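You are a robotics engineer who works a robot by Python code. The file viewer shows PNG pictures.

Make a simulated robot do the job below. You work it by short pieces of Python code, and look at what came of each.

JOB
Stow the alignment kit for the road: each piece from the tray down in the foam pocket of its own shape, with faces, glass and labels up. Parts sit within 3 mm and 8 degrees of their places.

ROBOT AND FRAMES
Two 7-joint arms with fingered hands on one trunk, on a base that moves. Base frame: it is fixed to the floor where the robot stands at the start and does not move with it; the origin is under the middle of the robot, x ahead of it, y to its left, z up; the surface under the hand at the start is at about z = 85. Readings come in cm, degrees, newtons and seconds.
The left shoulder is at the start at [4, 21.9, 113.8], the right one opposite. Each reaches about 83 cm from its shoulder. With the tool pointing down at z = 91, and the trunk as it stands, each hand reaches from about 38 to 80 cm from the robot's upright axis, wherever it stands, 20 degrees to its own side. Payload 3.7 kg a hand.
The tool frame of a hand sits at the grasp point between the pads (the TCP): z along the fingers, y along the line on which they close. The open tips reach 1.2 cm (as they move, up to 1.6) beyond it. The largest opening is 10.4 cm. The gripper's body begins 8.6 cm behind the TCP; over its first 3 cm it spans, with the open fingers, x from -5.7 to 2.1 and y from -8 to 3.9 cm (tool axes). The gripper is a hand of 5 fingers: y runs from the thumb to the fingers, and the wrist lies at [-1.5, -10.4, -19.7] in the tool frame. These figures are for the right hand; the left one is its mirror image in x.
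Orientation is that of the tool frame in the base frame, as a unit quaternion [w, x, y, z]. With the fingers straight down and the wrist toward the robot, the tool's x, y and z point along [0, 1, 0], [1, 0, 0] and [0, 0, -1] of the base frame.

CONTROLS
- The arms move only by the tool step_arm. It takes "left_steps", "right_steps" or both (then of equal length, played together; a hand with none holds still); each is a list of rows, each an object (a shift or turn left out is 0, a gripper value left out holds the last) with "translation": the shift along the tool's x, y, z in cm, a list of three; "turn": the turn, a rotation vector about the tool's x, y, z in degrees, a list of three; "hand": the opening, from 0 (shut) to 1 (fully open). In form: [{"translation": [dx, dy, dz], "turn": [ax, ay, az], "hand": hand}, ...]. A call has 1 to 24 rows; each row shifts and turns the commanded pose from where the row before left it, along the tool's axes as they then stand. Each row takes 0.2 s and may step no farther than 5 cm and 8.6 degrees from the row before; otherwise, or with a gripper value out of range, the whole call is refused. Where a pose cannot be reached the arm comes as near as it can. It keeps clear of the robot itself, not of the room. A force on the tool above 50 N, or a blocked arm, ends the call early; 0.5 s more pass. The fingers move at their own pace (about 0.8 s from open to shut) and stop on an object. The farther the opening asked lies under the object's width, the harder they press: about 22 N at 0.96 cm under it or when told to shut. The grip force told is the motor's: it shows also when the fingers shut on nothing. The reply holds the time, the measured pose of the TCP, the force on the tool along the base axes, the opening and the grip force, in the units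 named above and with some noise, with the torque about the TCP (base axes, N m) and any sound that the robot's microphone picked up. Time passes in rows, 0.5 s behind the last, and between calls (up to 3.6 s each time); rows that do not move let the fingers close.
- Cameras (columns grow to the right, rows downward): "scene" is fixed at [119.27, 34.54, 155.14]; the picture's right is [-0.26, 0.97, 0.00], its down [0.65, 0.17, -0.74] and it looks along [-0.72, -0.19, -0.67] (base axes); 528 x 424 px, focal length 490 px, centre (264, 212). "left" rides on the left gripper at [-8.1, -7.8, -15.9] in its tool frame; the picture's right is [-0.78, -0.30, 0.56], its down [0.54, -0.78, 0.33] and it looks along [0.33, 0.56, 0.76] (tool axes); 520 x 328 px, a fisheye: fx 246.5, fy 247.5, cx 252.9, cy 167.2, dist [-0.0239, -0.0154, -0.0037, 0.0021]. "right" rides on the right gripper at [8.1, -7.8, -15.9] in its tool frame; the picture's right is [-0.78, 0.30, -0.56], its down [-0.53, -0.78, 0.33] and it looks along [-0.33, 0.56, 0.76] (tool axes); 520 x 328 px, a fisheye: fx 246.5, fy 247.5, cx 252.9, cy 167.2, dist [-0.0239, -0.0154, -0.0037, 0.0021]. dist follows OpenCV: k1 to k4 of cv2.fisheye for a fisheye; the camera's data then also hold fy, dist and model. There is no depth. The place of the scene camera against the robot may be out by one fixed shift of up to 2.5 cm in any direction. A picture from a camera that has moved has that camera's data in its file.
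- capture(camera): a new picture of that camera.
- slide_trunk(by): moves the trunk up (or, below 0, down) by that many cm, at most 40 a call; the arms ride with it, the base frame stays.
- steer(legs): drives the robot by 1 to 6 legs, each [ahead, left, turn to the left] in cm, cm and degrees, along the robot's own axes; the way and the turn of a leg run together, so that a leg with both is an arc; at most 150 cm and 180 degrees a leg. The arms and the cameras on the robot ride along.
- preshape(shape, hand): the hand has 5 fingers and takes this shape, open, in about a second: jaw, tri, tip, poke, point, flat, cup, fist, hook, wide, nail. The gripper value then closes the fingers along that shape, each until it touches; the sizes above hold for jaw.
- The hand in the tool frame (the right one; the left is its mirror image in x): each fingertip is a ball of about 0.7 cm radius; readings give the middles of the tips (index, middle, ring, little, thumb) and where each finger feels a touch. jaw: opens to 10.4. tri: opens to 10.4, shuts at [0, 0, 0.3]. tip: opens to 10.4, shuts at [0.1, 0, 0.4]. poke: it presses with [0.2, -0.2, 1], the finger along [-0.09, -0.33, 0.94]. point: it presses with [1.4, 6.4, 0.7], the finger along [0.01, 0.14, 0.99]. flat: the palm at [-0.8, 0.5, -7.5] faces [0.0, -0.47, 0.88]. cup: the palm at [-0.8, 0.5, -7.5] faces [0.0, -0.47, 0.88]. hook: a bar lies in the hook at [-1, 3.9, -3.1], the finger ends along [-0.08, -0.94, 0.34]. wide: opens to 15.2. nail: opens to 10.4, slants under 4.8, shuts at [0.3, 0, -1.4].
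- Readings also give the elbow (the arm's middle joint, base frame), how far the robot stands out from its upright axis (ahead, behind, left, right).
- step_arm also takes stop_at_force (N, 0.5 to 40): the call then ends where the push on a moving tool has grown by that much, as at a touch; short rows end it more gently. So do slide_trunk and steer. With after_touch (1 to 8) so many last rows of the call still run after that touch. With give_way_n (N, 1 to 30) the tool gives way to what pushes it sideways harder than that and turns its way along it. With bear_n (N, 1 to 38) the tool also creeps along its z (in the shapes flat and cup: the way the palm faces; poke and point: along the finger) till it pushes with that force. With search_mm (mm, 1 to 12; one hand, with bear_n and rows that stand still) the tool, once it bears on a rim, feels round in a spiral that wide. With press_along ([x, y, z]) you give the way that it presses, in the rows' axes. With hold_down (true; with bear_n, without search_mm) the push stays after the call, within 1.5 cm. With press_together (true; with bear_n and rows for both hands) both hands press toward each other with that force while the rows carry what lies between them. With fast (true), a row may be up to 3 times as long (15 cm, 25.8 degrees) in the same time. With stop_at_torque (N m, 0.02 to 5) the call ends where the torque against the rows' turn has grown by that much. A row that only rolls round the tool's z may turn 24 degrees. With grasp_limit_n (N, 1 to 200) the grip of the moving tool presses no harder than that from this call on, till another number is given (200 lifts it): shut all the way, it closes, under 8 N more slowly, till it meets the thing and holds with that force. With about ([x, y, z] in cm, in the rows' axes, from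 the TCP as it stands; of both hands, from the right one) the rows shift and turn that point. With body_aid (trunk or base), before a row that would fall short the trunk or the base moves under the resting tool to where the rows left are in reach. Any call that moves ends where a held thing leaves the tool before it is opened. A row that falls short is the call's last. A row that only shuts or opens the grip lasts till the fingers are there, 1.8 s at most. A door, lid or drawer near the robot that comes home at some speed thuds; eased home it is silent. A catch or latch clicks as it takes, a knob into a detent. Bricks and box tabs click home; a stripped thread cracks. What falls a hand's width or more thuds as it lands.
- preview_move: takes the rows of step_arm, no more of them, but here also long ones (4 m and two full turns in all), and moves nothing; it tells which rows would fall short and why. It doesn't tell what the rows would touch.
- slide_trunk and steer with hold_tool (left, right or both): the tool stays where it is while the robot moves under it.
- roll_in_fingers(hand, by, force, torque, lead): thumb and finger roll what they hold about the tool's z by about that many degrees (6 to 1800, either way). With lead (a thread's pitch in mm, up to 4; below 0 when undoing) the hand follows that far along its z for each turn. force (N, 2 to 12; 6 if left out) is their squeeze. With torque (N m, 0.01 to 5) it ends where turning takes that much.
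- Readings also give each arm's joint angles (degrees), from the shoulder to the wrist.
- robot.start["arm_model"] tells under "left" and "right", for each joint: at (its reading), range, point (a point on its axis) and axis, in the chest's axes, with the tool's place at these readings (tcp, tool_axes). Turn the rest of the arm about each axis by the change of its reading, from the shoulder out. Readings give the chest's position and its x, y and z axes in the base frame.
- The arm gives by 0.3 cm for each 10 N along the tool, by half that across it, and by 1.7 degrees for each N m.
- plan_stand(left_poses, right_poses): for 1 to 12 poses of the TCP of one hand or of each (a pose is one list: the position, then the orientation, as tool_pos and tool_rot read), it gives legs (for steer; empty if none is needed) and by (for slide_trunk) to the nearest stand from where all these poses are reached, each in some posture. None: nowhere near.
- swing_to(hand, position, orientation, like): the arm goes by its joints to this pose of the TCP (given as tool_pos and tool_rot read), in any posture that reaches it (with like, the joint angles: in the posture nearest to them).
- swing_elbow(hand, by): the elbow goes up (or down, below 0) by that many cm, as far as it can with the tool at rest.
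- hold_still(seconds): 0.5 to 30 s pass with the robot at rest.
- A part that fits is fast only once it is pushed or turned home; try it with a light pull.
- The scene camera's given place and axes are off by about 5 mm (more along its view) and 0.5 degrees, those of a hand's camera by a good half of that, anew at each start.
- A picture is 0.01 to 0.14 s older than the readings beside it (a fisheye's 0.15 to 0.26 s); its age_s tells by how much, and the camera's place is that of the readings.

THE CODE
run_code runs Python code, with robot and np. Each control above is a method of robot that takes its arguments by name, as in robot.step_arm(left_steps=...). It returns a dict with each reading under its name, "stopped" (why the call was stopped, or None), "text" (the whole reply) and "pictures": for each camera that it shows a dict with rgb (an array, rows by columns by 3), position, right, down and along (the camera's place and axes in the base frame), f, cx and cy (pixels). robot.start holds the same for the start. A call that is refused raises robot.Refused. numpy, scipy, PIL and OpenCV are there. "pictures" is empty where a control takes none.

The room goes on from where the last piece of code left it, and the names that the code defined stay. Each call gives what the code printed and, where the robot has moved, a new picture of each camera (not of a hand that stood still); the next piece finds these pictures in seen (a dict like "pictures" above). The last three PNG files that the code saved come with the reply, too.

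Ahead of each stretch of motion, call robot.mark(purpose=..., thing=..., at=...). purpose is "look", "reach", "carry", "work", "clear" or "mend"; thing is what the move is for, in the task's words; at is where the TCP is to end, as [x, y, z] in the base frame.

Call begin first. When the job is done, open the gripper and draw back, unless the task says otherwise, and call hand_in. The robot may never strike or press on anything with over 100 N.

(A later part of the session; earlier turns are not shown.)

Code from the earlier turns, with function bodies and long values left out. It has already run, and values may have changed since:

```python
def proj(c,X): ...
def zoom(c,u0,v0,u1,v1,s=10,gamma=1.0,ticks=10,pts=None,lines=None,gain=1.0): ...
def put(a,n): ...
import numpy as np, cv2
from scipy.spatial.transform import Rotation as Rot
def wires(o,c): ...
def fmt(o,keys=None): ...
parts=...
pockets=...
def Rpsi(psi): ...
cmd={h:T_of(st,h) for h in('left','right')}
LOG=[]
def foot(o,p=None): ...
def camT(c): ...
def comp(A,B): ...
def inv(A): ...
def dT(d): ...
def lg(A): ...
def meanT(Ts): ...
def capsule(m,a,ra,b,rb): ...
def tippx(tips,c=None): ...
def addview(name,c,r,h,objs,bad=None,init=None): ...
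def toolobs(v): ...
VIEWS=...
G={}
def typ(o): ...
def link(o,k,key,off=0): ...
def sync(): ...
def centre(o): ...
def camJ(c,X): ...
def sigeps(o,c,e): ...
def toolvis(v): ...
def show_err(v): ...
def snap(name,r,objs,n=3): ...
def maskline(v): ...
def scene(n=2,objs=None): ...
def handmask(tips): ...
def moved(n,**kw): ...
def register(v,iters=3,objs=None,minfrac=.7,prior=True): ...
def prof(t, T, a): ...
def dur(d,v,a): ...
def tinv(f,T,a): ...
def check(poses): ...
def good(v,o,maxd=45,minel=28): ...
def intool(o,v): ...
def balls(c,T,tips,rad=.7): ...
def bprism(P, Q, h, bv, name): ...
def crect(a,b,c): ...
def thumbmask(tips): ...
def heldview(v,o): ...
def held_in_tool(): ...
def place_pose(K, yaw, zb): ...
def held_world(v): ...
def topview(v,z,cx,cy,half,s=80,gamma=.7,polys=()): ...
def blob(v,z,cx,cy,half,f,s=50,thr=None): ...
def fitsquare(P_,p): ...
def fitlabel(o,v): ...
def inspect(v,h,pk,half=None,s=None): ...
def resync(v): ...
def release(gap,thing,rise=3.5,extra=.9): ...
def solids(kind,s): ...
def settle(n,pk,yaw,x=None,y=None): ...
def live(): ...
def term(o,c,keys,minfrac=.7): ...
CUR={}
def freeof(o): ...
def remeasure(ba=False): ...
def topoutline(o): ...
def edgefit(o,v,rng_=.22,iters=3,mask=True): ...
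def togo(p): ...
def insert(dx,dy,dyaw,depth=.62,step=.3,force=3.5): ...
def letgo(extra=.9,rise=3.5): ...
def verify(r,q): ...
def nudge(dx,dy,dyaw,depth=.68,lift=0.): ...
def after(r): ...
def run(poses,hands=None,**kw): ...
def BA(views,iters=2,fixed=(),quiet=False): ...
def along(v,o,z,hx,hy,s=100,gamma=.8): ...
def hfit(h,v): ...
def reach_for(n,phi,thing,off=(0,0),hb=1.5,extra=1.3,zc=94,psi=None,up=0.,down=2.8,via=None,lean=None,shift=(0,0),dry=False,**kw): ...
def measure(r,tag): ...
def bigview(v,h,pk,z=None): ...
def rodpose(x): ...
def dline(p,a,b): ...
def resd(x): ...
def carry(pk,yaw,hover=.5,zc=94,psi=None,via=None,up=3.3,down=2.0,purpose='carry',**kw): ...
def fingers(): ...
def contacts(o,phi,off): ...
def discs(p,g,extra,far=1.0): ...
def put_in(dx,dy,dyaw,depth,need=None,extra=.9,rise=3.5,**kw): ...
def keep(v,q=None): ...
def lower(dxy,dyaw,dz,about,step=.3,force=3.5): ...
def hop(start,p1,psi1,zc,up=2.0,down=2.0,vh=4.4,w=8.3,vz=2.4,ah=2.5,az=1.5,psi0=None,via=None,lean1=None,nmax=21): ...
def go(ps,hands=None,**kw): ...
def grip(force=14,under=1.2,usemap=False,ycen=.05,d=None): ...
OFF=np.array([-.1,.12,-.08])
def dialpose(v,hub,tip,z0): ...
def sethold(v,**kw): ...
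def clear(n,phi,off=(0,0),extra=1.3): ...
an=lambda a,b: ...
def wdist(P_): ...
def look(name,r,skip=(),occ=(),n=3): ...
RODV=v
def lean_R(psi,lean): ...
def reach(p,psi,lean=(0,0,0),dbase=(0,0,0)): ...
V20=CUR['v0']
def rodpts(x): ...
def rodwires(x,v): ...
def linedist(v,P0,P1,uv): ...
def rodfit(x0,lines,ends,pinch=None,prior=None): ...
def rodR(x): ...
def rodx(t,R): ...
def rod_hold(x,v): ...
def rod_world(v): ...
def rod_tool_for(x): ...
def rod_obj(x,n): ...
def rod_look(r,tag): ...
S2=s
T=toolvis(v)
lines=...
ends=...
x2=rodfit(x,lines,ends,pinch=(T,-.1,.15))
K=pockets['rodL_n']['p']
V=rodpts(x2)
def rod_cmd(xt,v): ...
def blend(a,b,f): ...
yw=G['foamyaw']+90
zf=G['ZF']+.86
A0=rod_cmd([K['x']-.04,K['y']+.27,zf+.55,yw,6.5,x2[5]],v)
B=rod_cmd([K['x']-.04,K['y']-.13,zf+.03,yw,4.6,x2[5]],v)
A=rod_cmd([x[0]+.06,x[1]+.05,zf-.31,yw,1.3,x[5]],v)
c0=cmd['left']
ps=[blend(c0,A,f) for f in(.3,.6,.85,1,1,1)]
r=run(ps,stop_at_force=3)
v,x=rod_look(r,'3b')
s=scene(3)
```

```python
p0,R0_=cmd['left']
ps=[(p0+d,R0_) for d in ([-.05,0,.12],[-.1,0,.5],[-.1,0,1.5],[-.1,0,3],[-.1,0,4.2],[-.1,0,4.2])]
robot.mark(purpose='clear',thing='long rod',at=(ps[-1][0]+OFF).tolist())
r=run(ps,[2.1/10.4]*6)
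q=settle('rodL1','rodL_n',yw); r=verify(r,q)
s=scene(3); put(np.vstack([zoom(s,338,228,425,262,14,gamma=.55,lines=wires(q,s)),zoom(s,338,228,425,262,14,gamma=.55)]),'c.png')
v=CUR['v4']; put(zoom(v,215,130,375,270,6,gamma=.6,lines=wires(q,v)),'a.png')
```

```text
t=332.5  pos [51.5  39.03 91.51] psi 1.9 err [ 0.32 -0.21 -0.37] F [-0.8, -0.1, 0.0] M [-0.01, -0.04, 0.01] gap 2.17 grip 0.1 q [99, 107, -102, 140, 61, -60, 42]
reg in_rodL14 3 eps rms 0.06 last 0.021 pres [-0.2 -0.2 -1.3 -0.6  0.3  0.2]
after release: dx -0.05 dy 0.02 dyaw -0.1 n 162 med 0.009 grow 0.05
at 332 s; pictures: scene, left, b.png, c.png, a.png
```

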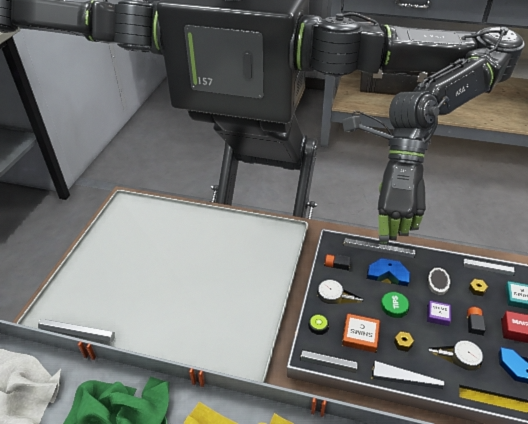

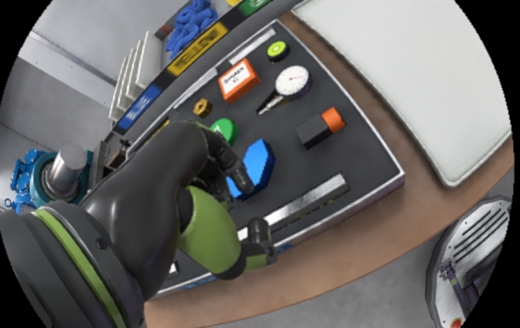

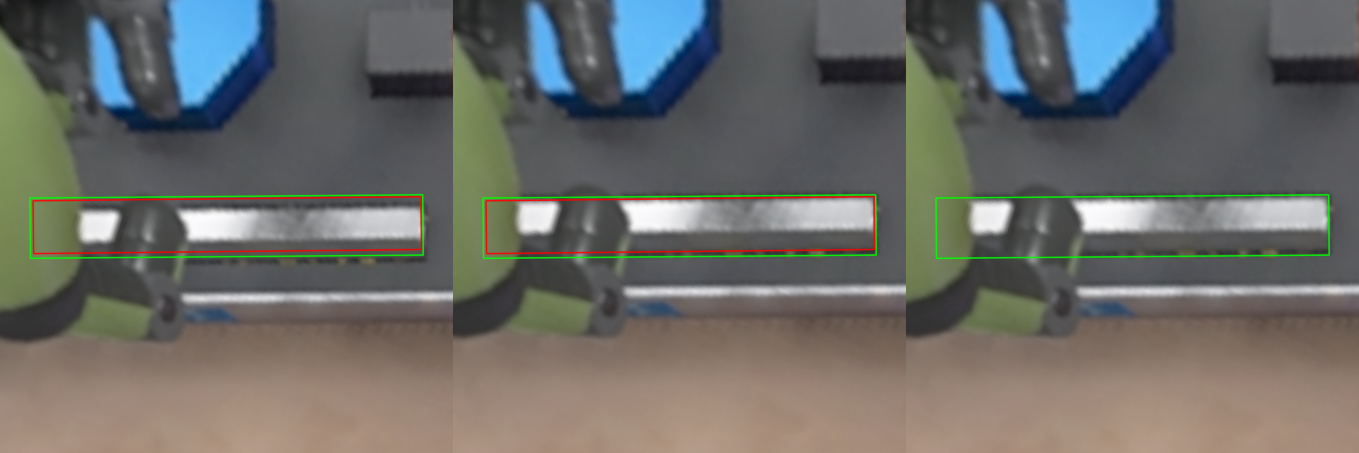

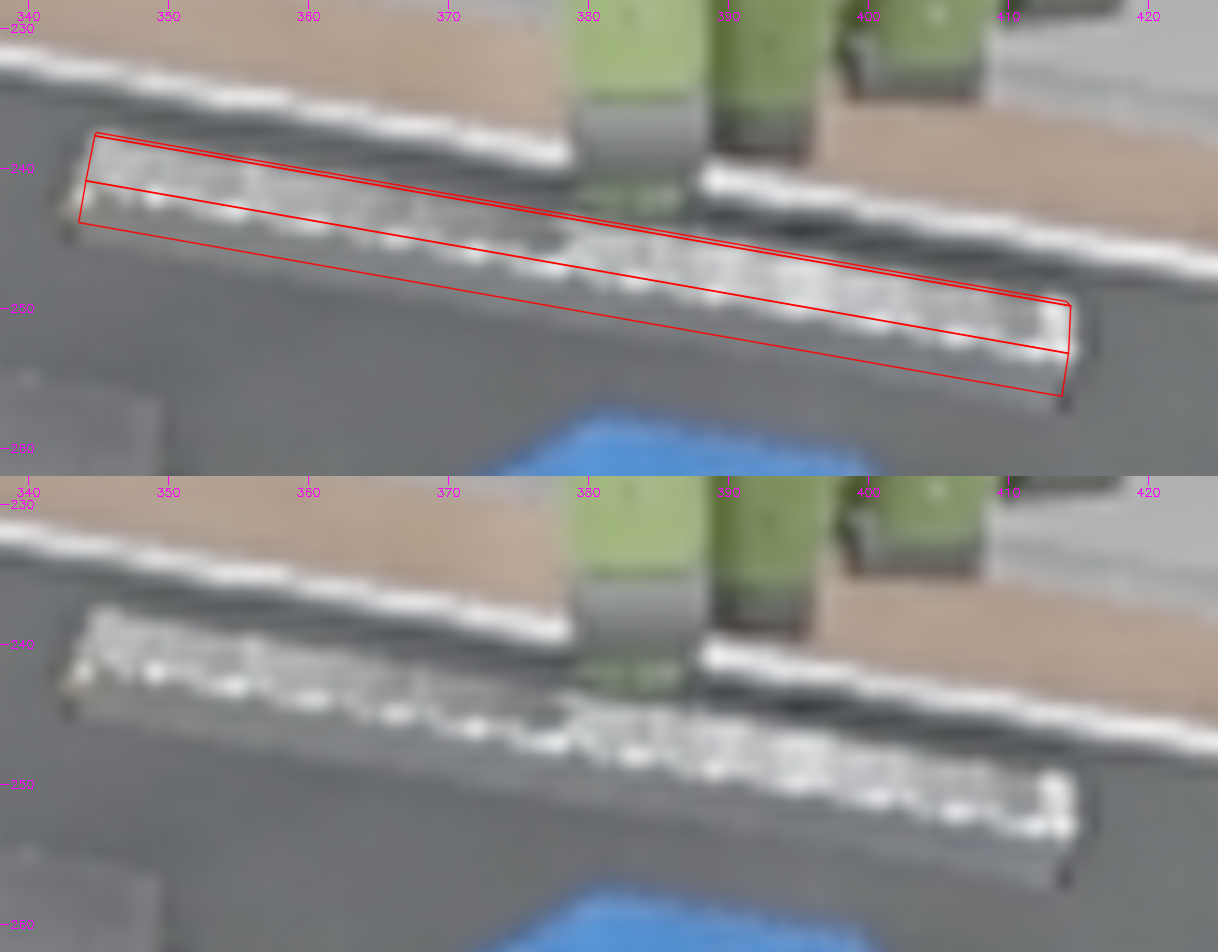

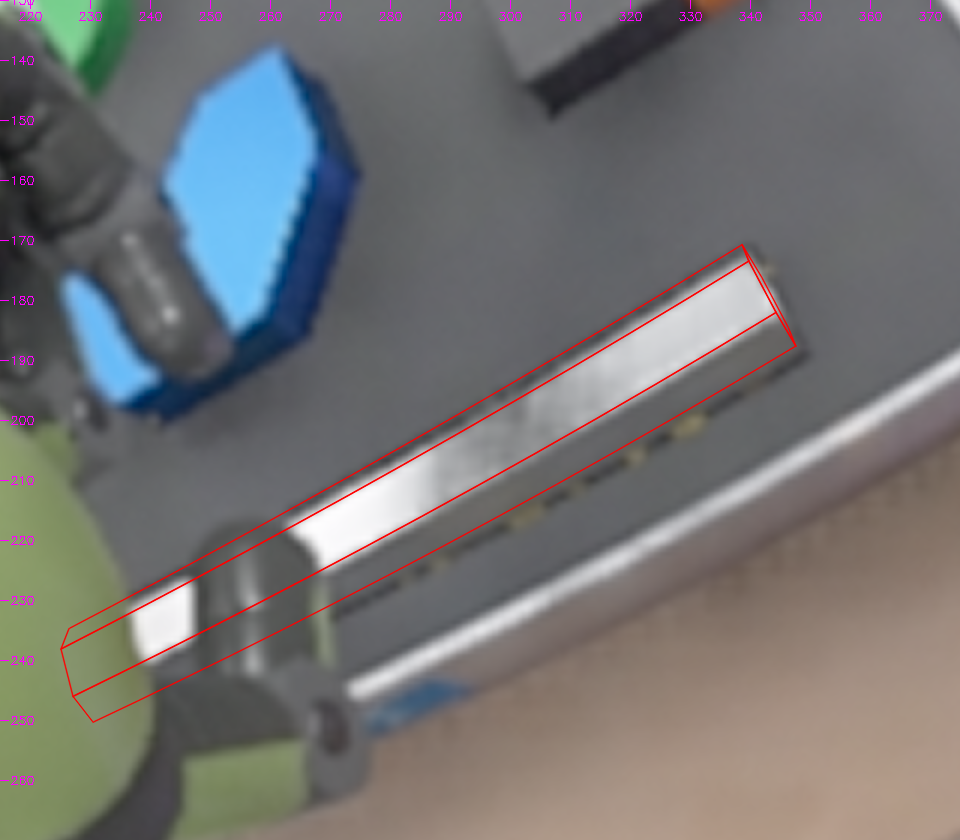

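```python
VIEWS.append(CUR['v4'])
o=parts['rodL2']; print(fmt(o,('x','y','yaw')))
h=dict(kind='rod',p=dict(o['p']),name='x')
for i in range(2):
    pe,info=edgefit(h,V20,rng_=.3); h['p'].update(pe)
print(fmt(h,('x','y','yaw')),info)
ims=[]
for vv in(RODV,V20):
    im=topview(vv,86.25,83,-7.7,8,60,gamma=.7,polys=[(foot(o),(255,0,0))])[200:700].copy()
    for X in np.arange(80,88.1,1):
        yy=int((83+8-X)*60)-200; cv2.line(im,(0,yy),(25,yy),(255,0,255),1); cv2.line(im,(470,yy),(490,yy),(255,0,255),1); cv2.putText(im,'%d'%X,(28,yy+4),0,.45,(255,0,255),1)
    ims.append(im)
put(np.vstack(ims),'a.png')
s=scene(3); put(zoom(s,20,300,140,370,10,gamma=.8,lines=wires(o,s)),'b.png')
```

```text
x=81.51 y=-7.73 yaw=-86.48
x=81.52 y=-7.73 yaw=-86.43 n 264 med 0.006 grow 0.02
at 332 s; pictures: a.png, b.png
```

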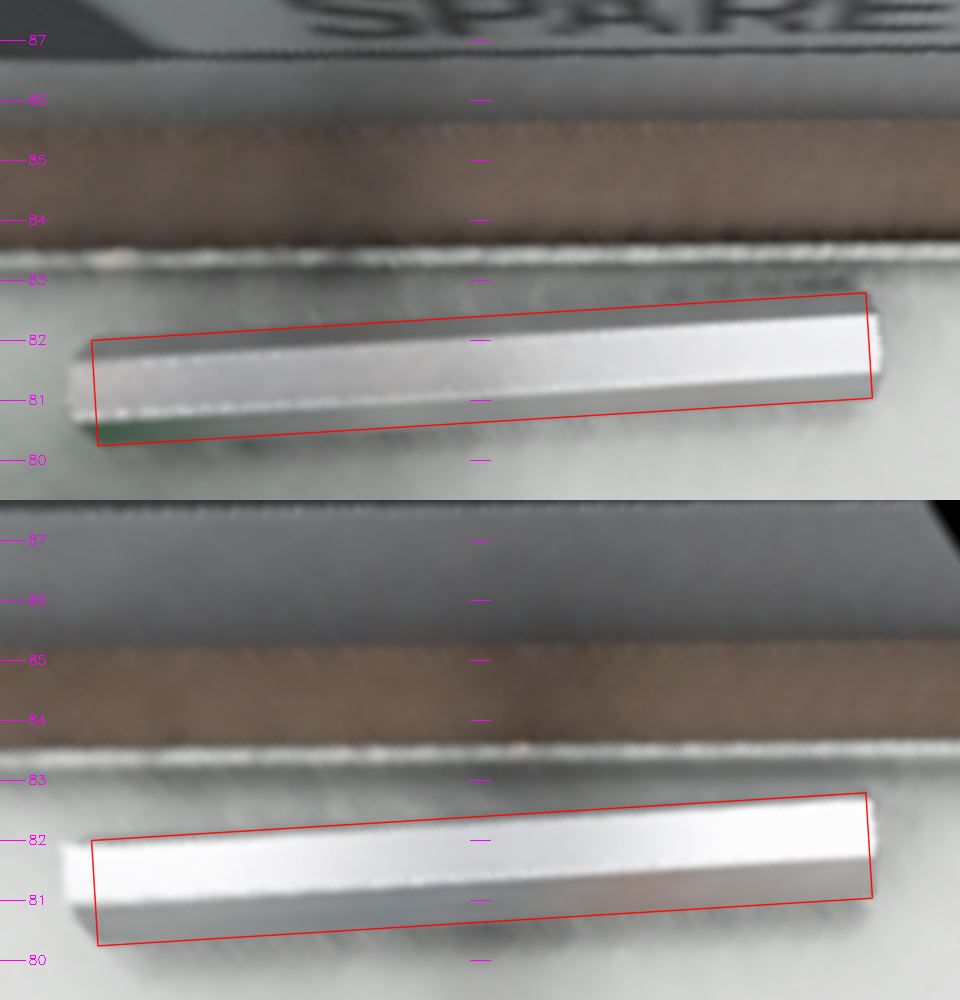

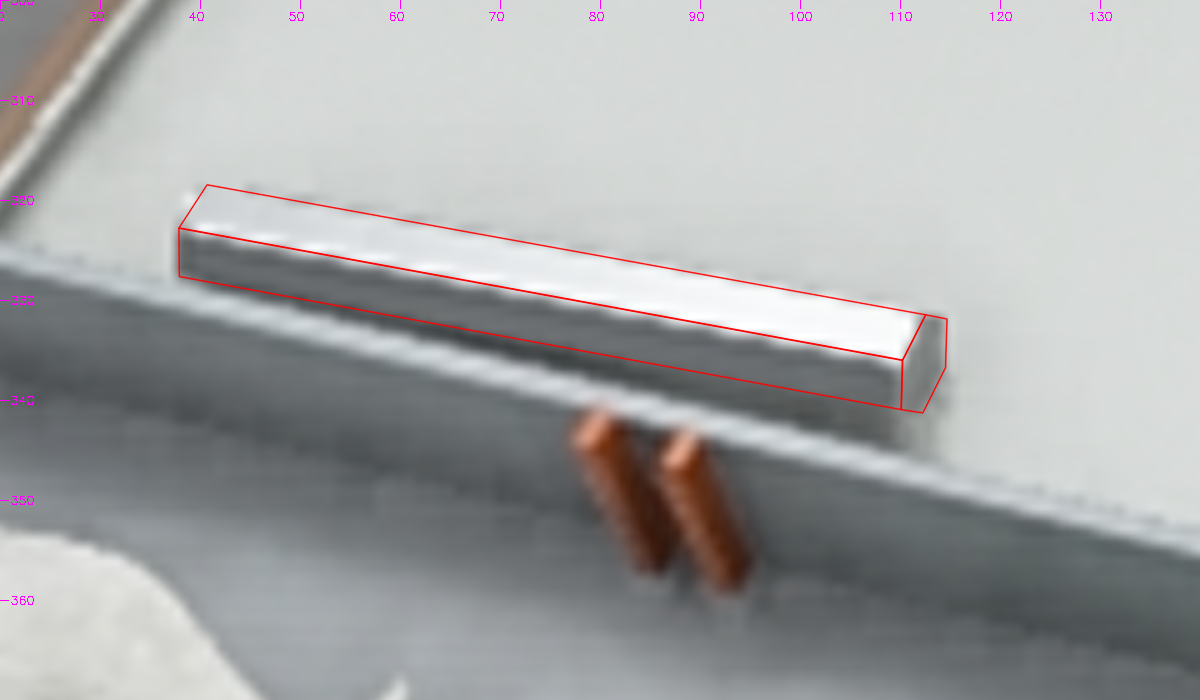

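```python
v=scene(4)
put(zoom(v,0,0,528,424,s=2,gamma=.8,ticks=50),'a.png')
print(robot.start.keys())
print(list(VIEWS.keys())[-25:] if isinstance(VIEWS,dict) else [x['name'] for x in VIEWS[-25:]])
```

```text
dict_keys(['stopped', 'text', 't', 'left_tool_pos', 'left_tool_rot', 'left_wrist_force', 'left_moment', 'left_finger_gap', 'left_gripper_force', 'left_shape', 'left_fingertips', 'left_joint angles', 'left_elbow', 'right_tool_pos', 'right_tool_rot', 'right_wrist_force', 'right_moment', 'right_finger_gap', 'right_gripper_force', 'right_shape', 'right_fingertips', 'right_joint angles', 'right_elbow', 'trunk travel left (down, up)', 'robot x, y, heading', 'stands out', 'chest position', 'chest axes', 'pictures', 'arm_model'])
['A0', 'A2', 'A3', 'A5', 'magnet1', 'magnet2', 'in_magnet4', 'rodS21', 'nut20', 'in_nut24', 'in_nut14', 'in_rodS14', 'in_dial14', 'in_dial24', 'in_mirror4', 'in_clamp24', 'in_shimB4', 'in_tips4', 'in_level4', 'in_V24', 'in_V14', 'in_wedge4', 'in_shimC4', 'in_clamp14', 'in_rodL14']
at 332 s; pictures: a.png
```

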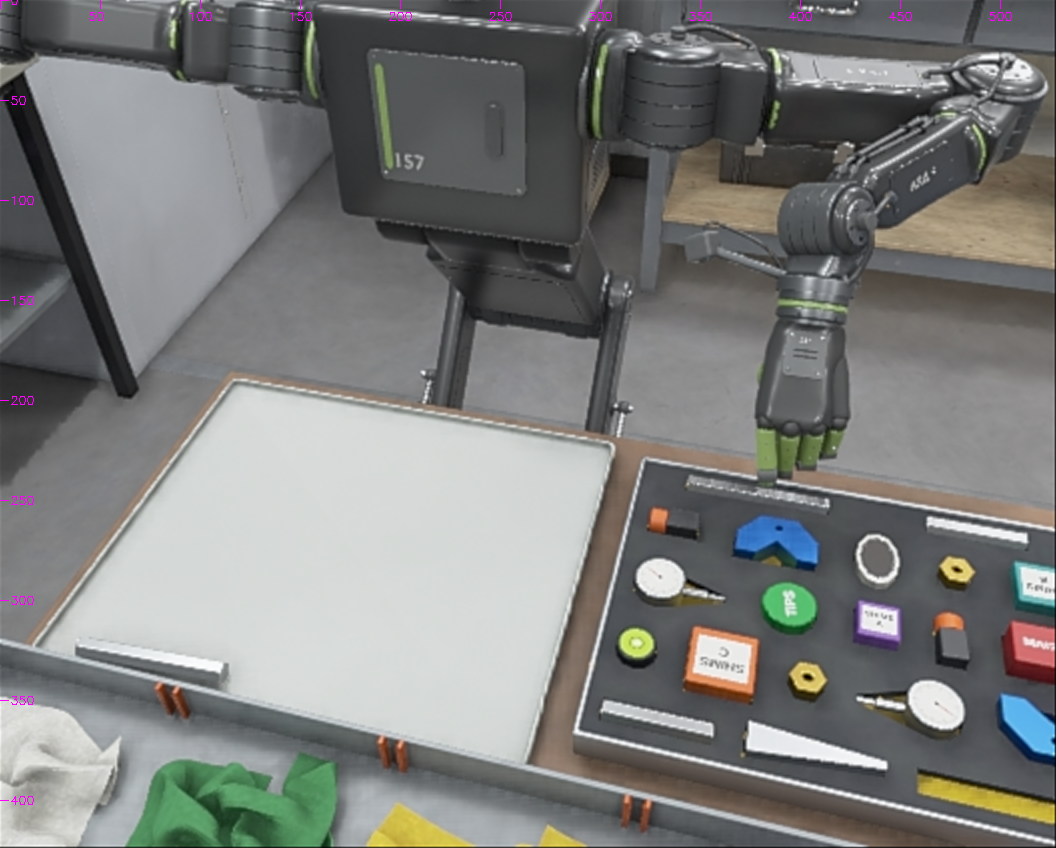

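```python
psi=3.5
ball_t=np.array([-1.4,6.3,0.0])
rc=np.array([81.52,-7.73]); ey=Rpsi(psi)[:,1]
ballw=np.r_[rc+1.3*ey[:2],G['ZT']+1.5]
tcp=ballw-Rpsi(psi)@ball_t; print(tcp)
hov=tcp+[-0.4,0.15,3.3]
P_=hop(cmd['left'],hov,psi,zc=93.2,up=1.2,down=1.5)
print(len(P_),wdist(P_),check(P_))
print(np.round([p for p,R in P_],1))
print(reach(tcp,psi))
```

```text
[76.44385805 -6.63785398 86.99250114]
18 [24.2 24.1 23.8 23.5 23.8 24.8 26.4 28.5 31.1 34.  37.1 40.5 43.9 47.5
 50.4 51.9 52.2 52.3] True
[[51.2 39.2 92.6]
 [51.3 39.1 93.2]
 [52.  37.7 93.2]
 [53.6 34.9 93.2]
 [55.6 31.2 93.2]
 [57.6 27.5 93.2]
 [59.6 23.8 93.2]
 [61.6 20.2 93.2]
 [63.6 16.5 93.2]
 [65.6 12.8 93.2]
 [67.6  9.1 93.2]
 [69.6  5.5 93.2]
 [71.6  1.8 93.2]
 [73.5 -1.9 93.2]
 [75.1 -4.8 93.2]
 [75.9 -6.3 92.7]
 [76.  -6.5 91. ]
 [76.  -6.5 90.3]]
e 0.00 margin 21 q [74, -2, -80, 68, 36, -82, 73]
at 332 s; pictures: scene
```

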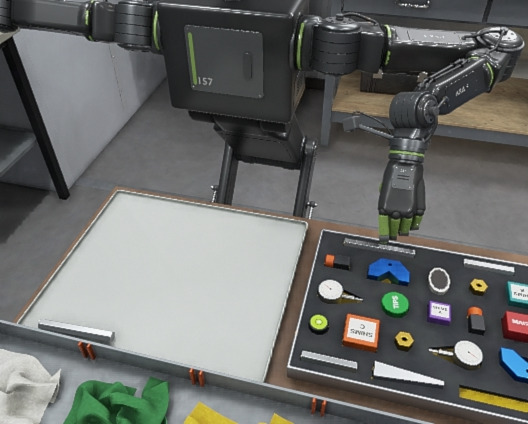

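```python
robot.mark(purpose='reach',thing='long rod at the far rim of the tray',at=[float(x) for x in tcp])
r=go(P_)
if not r['stopped']:
    r=robot.preshape(shape='point',hand='left'); SHAPE='point'; LOG.append(r)
    print(r['text'])
```

```text
t=337.3  pos [76.49 -6.42 90.27] psi 3.6 err [ 0.45  0.07 -0.02] F [-0.4, -0.6, -0.2] M [-0.03, 0.01, -0.04] gap 2.17 grip 0.0 q [90, -1, -98, 70, 56, -75, 82]
t: 338.9
left_tool_pos: [76.48, -6.42, 90.31]
left_tool_rot: [0.003, 0.685, 0.729, 0.0]
left_wrist_force: [0.2, -0.9, -0.3]
left_moment: [-0.03, -0.01, 0.0]
left_finger_gap: 9.59
left_gripper_force: 0.1
left_shape: point
left_fingertips: [[-1.27, 6.36, -0.05], [0.94, -0.86, -5.54], [2.55, -0.99, -5.93], [3.67, -1.0, -6.19], [-1.79, 3.25, -2.7]]
left_joint angles: [90.4, -0.8, -97.5, 70.2, 55.9, -74.8, 81.8]
left_elbow: [54.29, 21.23, 113.57]
right_tool_pos: [62.34, -43.28, 111.89]
right_tool_rot: [-0.001, 0.707, 0.707, 0.001]
right_wrist_force: [0.1, -0.3, 0.2]
right_moment: [0.01, 0.0, -0.01]
right_finger_gap: 10.37
right_gripper_force: 0.0
right_shape: jaw
right_fingertips: [[0.52, 5.88, 0.25], [-1.13, 5.84, 0.38], [-2.8, 5.95, 0.1], [-4.34, 5.72, -1.86], [0.0, -5.95, 0.19]]
right_joint angles: [116.4, 83.3, -83.6, 100.4, -92.1, 86.0, -162.9]
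right_elbow: [27.62, -51.1, 116.68]
trunk travel left (down, up): [-37.0, 10.1]
robot x, y, heading: [18.72, 2.2, -0.1]
stands out: [65.1, 36.1, 27.1, 59.4]
chest position: [18.92, 1.67, 113.57]
chest axes: [[1.0, 0.0, -0.0018], [0.0, 1.0, 0.0024], [0.0018, -0.0024, 1.0]]
at 339 s; pictures: scene, left
```

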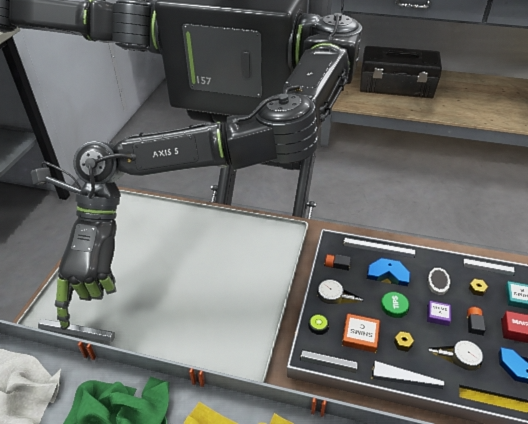

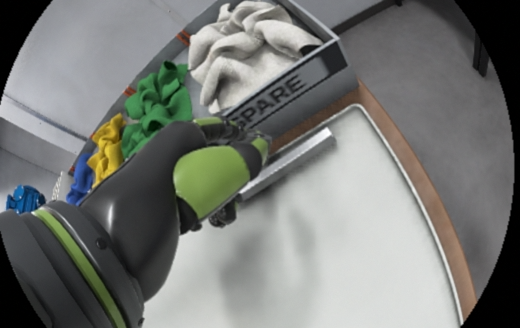

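```python
o=parts['rodL2']
v=look('rodL2_p0',r,skip=[o])
T=toolobs(v); print('obs',np.round(T[0],2)); show_err(v)
bt=np.array(r['left_fingertips'][0]); bw=T[0]+T[1]@bt; print('ball',np.round(bw,2))
x0=np.array([o['p']['x'],o['p']['y'],G['ZT']+.76,o['p']['yaw']+180,0,0])
vs=scene(3)
def circ(v,c,rad=.7):
    d=c-camT(v)[0]; d/=np.linalg.norm(d); a=np.cross(d,[0,0,1.]); a/=np.linalg.norm(a); b=np.cross(d,a); t=np.linspace(0,2*np.pi,30)
    return proj(v,c+rad*(np.cos(t)[:,None]*a+np.sin(t)[:,None]*b))
put(zoom(v,220,90,380,220,s=7,gamma=.7,lines=rodwires(x0,v)+[(circ(v,bw),(0,255,255))]),'a.png')
put(zoom(vs,20,285,130,360,s=10,gamma=.7,lines=rodwires(x0,vs)+[(circ(vs,bw),(0,255,255))]),'b.png')
```

```text
obs [76.57 -6.46 90.31]
vis-cmd [0.53 0.03 0.01] [-0.2  -0.25  0.  ]  read-vis [-0.  0.  0.] [ 0. -0.  0.]
ball [83.   -7.34 90.39]
at 339 s; pictures: a.png, b.png
```

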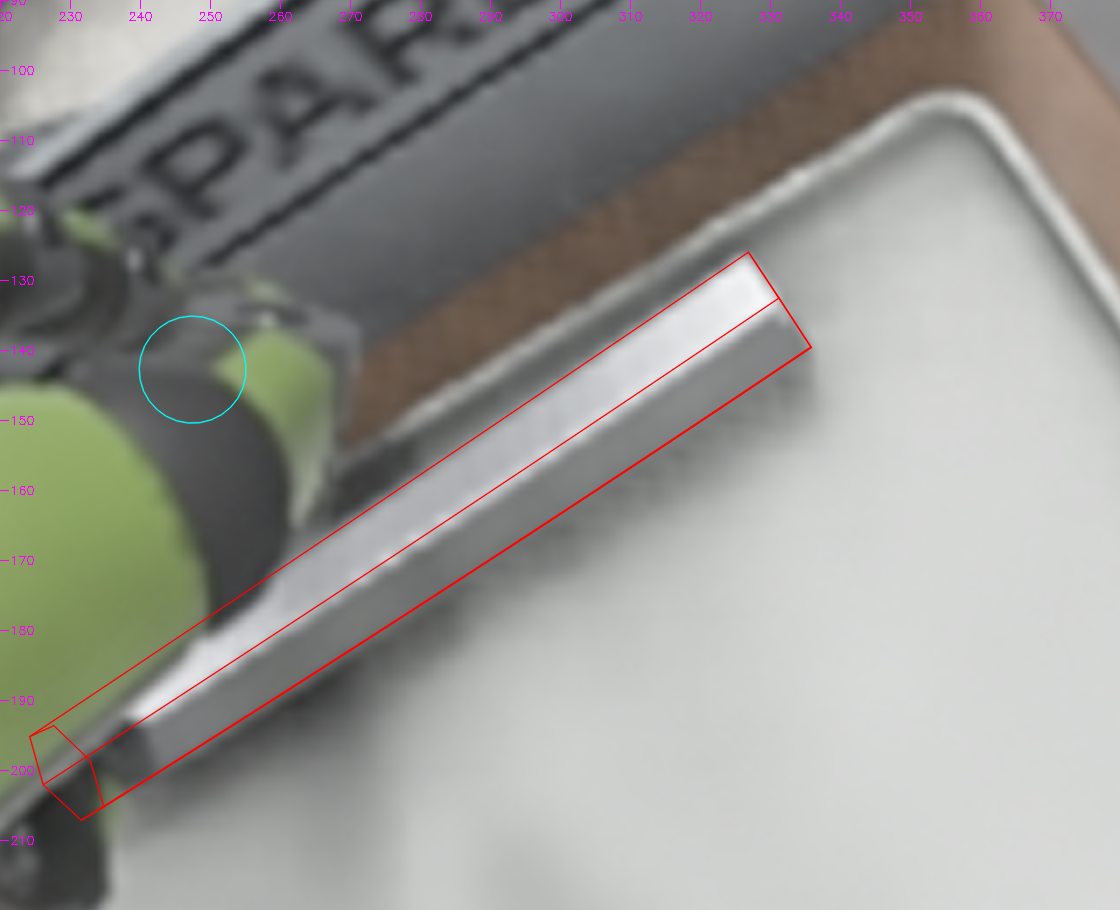

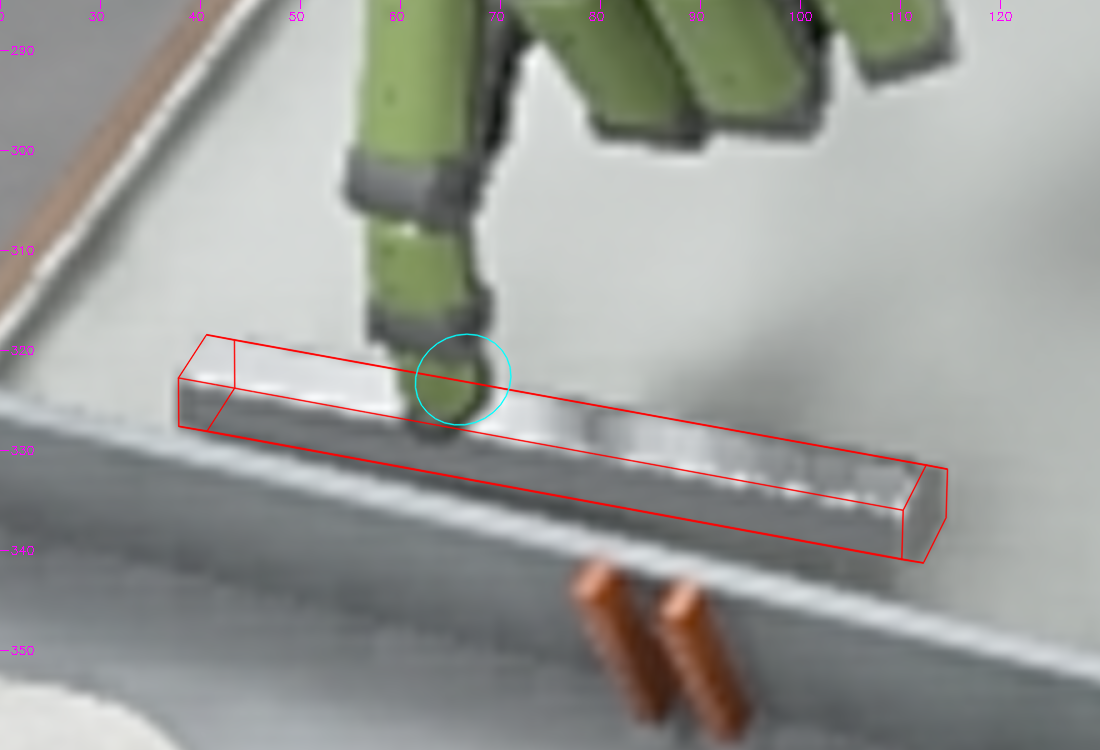

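```python
p0,R0_=cmd['left']; breal=bw+[0,-0.12,0]
def bp(x,z):
    y=-7.73+(x-81.52)*np.tan(np.radians(3.5))
    return (p0+np.array([x,y,G['ZT']+z])-breal,R0_)
path=[(82.95,4.45),(82.92,3.95),(82.9,3.45),(82.9,2.95),(82.88,2.45),(82.87,2.0),(82.82,1.6),(82.55,1.3),(82.2,1.08)]+[(x,1.02) for x in np.arange(81.75,79.2,-.45)]+[(79.15,1.02),(79.05,1.02)]
P_=[bp(*q) for q in path]; print(len(P_),check(P_))
robot.mark(purpose='work',thing='long rod: draw it off the tray rim',at=[float(x) for x in P_[-1][0]])
r=run(P_,stop_at_force=5)
```

```text
17 True
t=342.8  pos [72.57 -7.15 86.32] psi 3.6 err [ 0.48 -0.24 -0.1 ] F [-1.6, -1.0, -0.2] M [0.0, 0.01, -0.01] gap 9.59 grip 0.1 q [85, 0, -97, 79, 48, -78, 89]
at 343 s; pictures: scene, left
```

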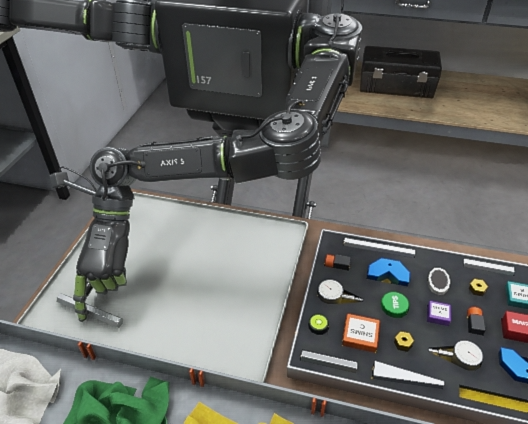

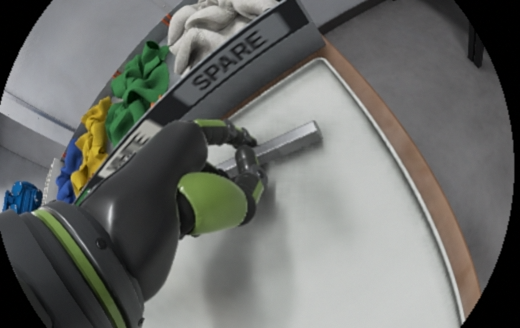

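```python
v=look('rodL2_p1',r,skip=[o]); vs=scene(3)
T=toolobs(v); bw=T[0]+T[1]@np.array(r['left_fingertips'][0]); print(np.round(bw,2))
x1=np.array([77.5,-7.6,G['ZT']+.76,93.5-16,0,0])
put(zoom(v,200,100,340,200,s=8,gamma=.7,lines=rodwires(x1,v)+[(circ(v,bw),(0,255,255))]),'a.png')
put(zoom(vs,40,280,140,345,s=11,gamma=.7,lines=rodwires(x1,vs)+[(circ(vs,bw),(0,255,255))]),'b.png')
```

```text
[78.8  -8.1  86.33]
at 343 s; pictures: a.png, b.png
```

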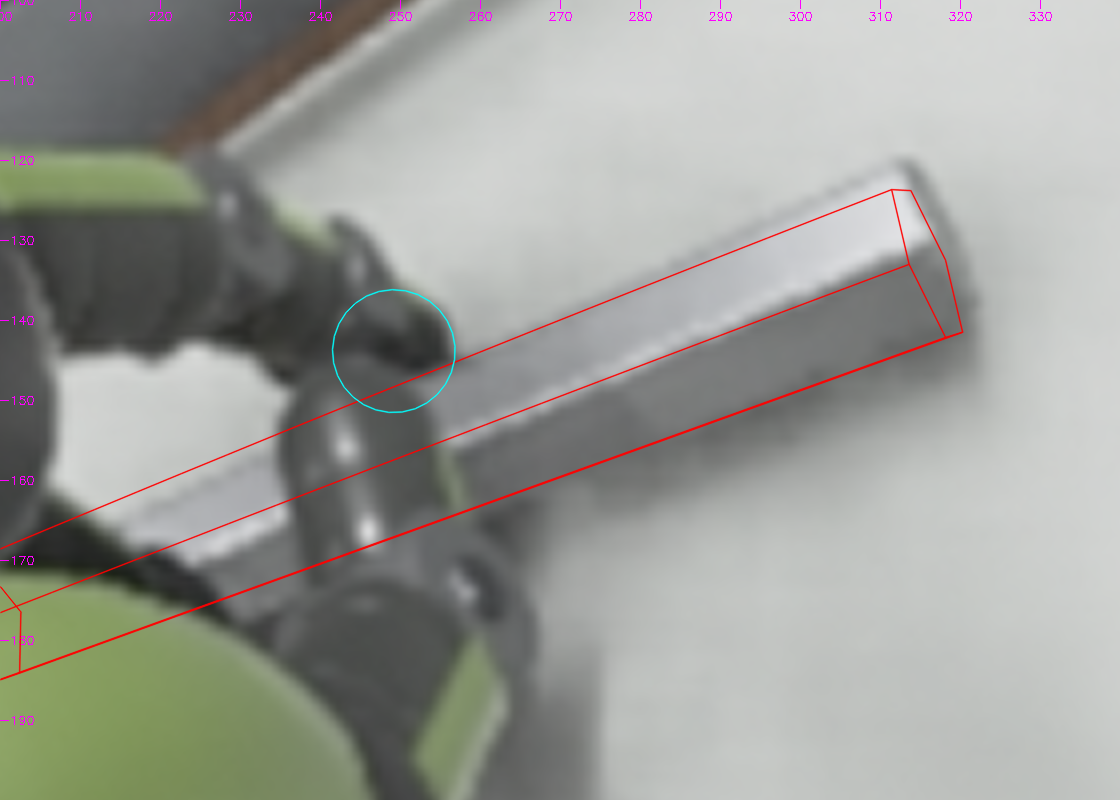

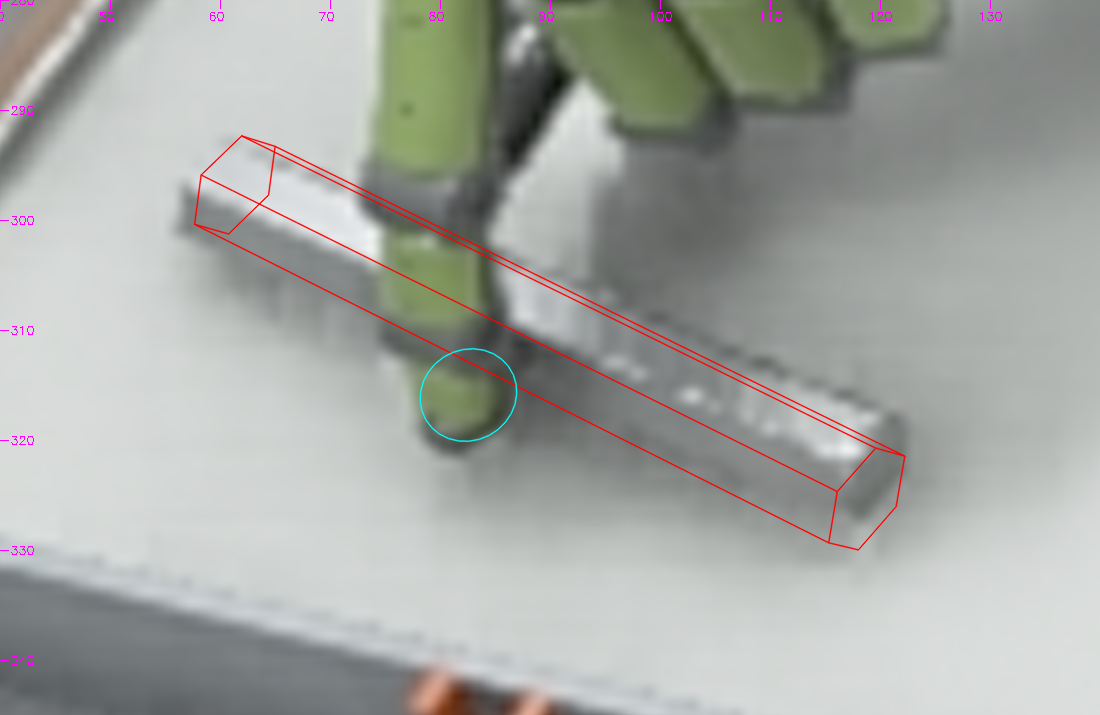

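```python
p0,R0_=cmd['left']
print(reach([77.2,-7.5,85],-8))
way=[(p0+[0.3,0.02,0.35],Rpsi(3.5)),(p0+[0.6,0.0,1.3],Rpsi(3)),(p0+[1.0,-0.05,2.5],Rpsi(1.5)),(p0+[1.5,-0.12,3.3],Rpsi(-.5)),(p0+[1.8,-0.18,3.6],Rpsi(-2))]
print(check(way))
robot.mark(purpose='reach',thing='long rod',at=[77.2,-7.5,85.0])
r=run(way)
if not r['stopped']:
    r=robot.preshape(shape='nail',hand='left'); SHAPE='nail'; LOG.append(r)
    print(r['t'],r['stopped'],r['left_tool_pos'],r['left_fingertips'],r['left_finger_gap'])
```

```text
e 0.00 margin 22 q [71, -1, -77, 66, 36, -73, 60]
True
t=344.2  pos [74.47 -7.17 90.13] psi -1.8 err [ 0.58 -0.08  0.11] F [-0.1, -0.2, -0.7] M [-0.02, 0.02, 0.02] gap 0.0 grip 0.1 q [90, 1, -96, 76, 54, -76, 80]
345.1 None [74.36, -7.18, 89.97] [[-0.13, 5.81, 0.26], [0.9, -0.35, -4.72], [2.46, -0.84, -5.72], [3.55, -0.97, -6.5], [-0.15, -5.45, 0.25]] 9.29
at 345 s; pictures: scene, left
```

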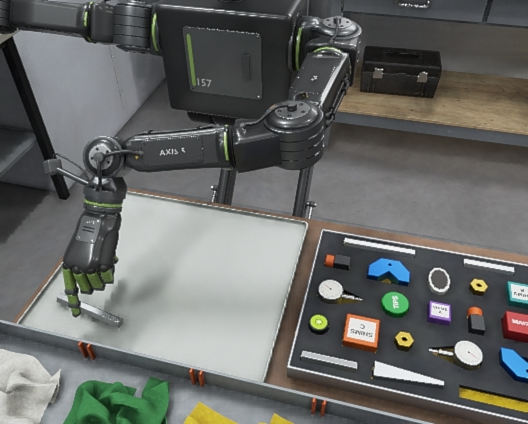

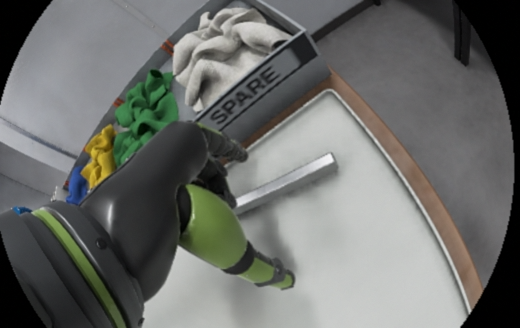

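```python
v=look('rodL2_p2',r,skip=[o]); vs=scene(4); show_err(v)
x1=np.array([77.25,-7.85,G['ZT']+.76,82,0,0])
put(zoom(v,220,135,350,225,s=8,gamma=.7,lines=rodwires(x1,v)),'a.png')
put(zoom(vs,45,285,135,340,s=12,gamma=.7,lines=rodwires(x1,vs)),'b.png')
put(zoom(vs,45,285,135,340,s=12,gamma=1.2),'c.png')
```

```text
vis-cmd [ 0.47 -0.08 -0.08] [-0.22  0.05  0.26]  read-vis [ 0. -0. -0.] [-0. -0.  0.]
at 350 s; pictures: a.png, b.png, c.png
```

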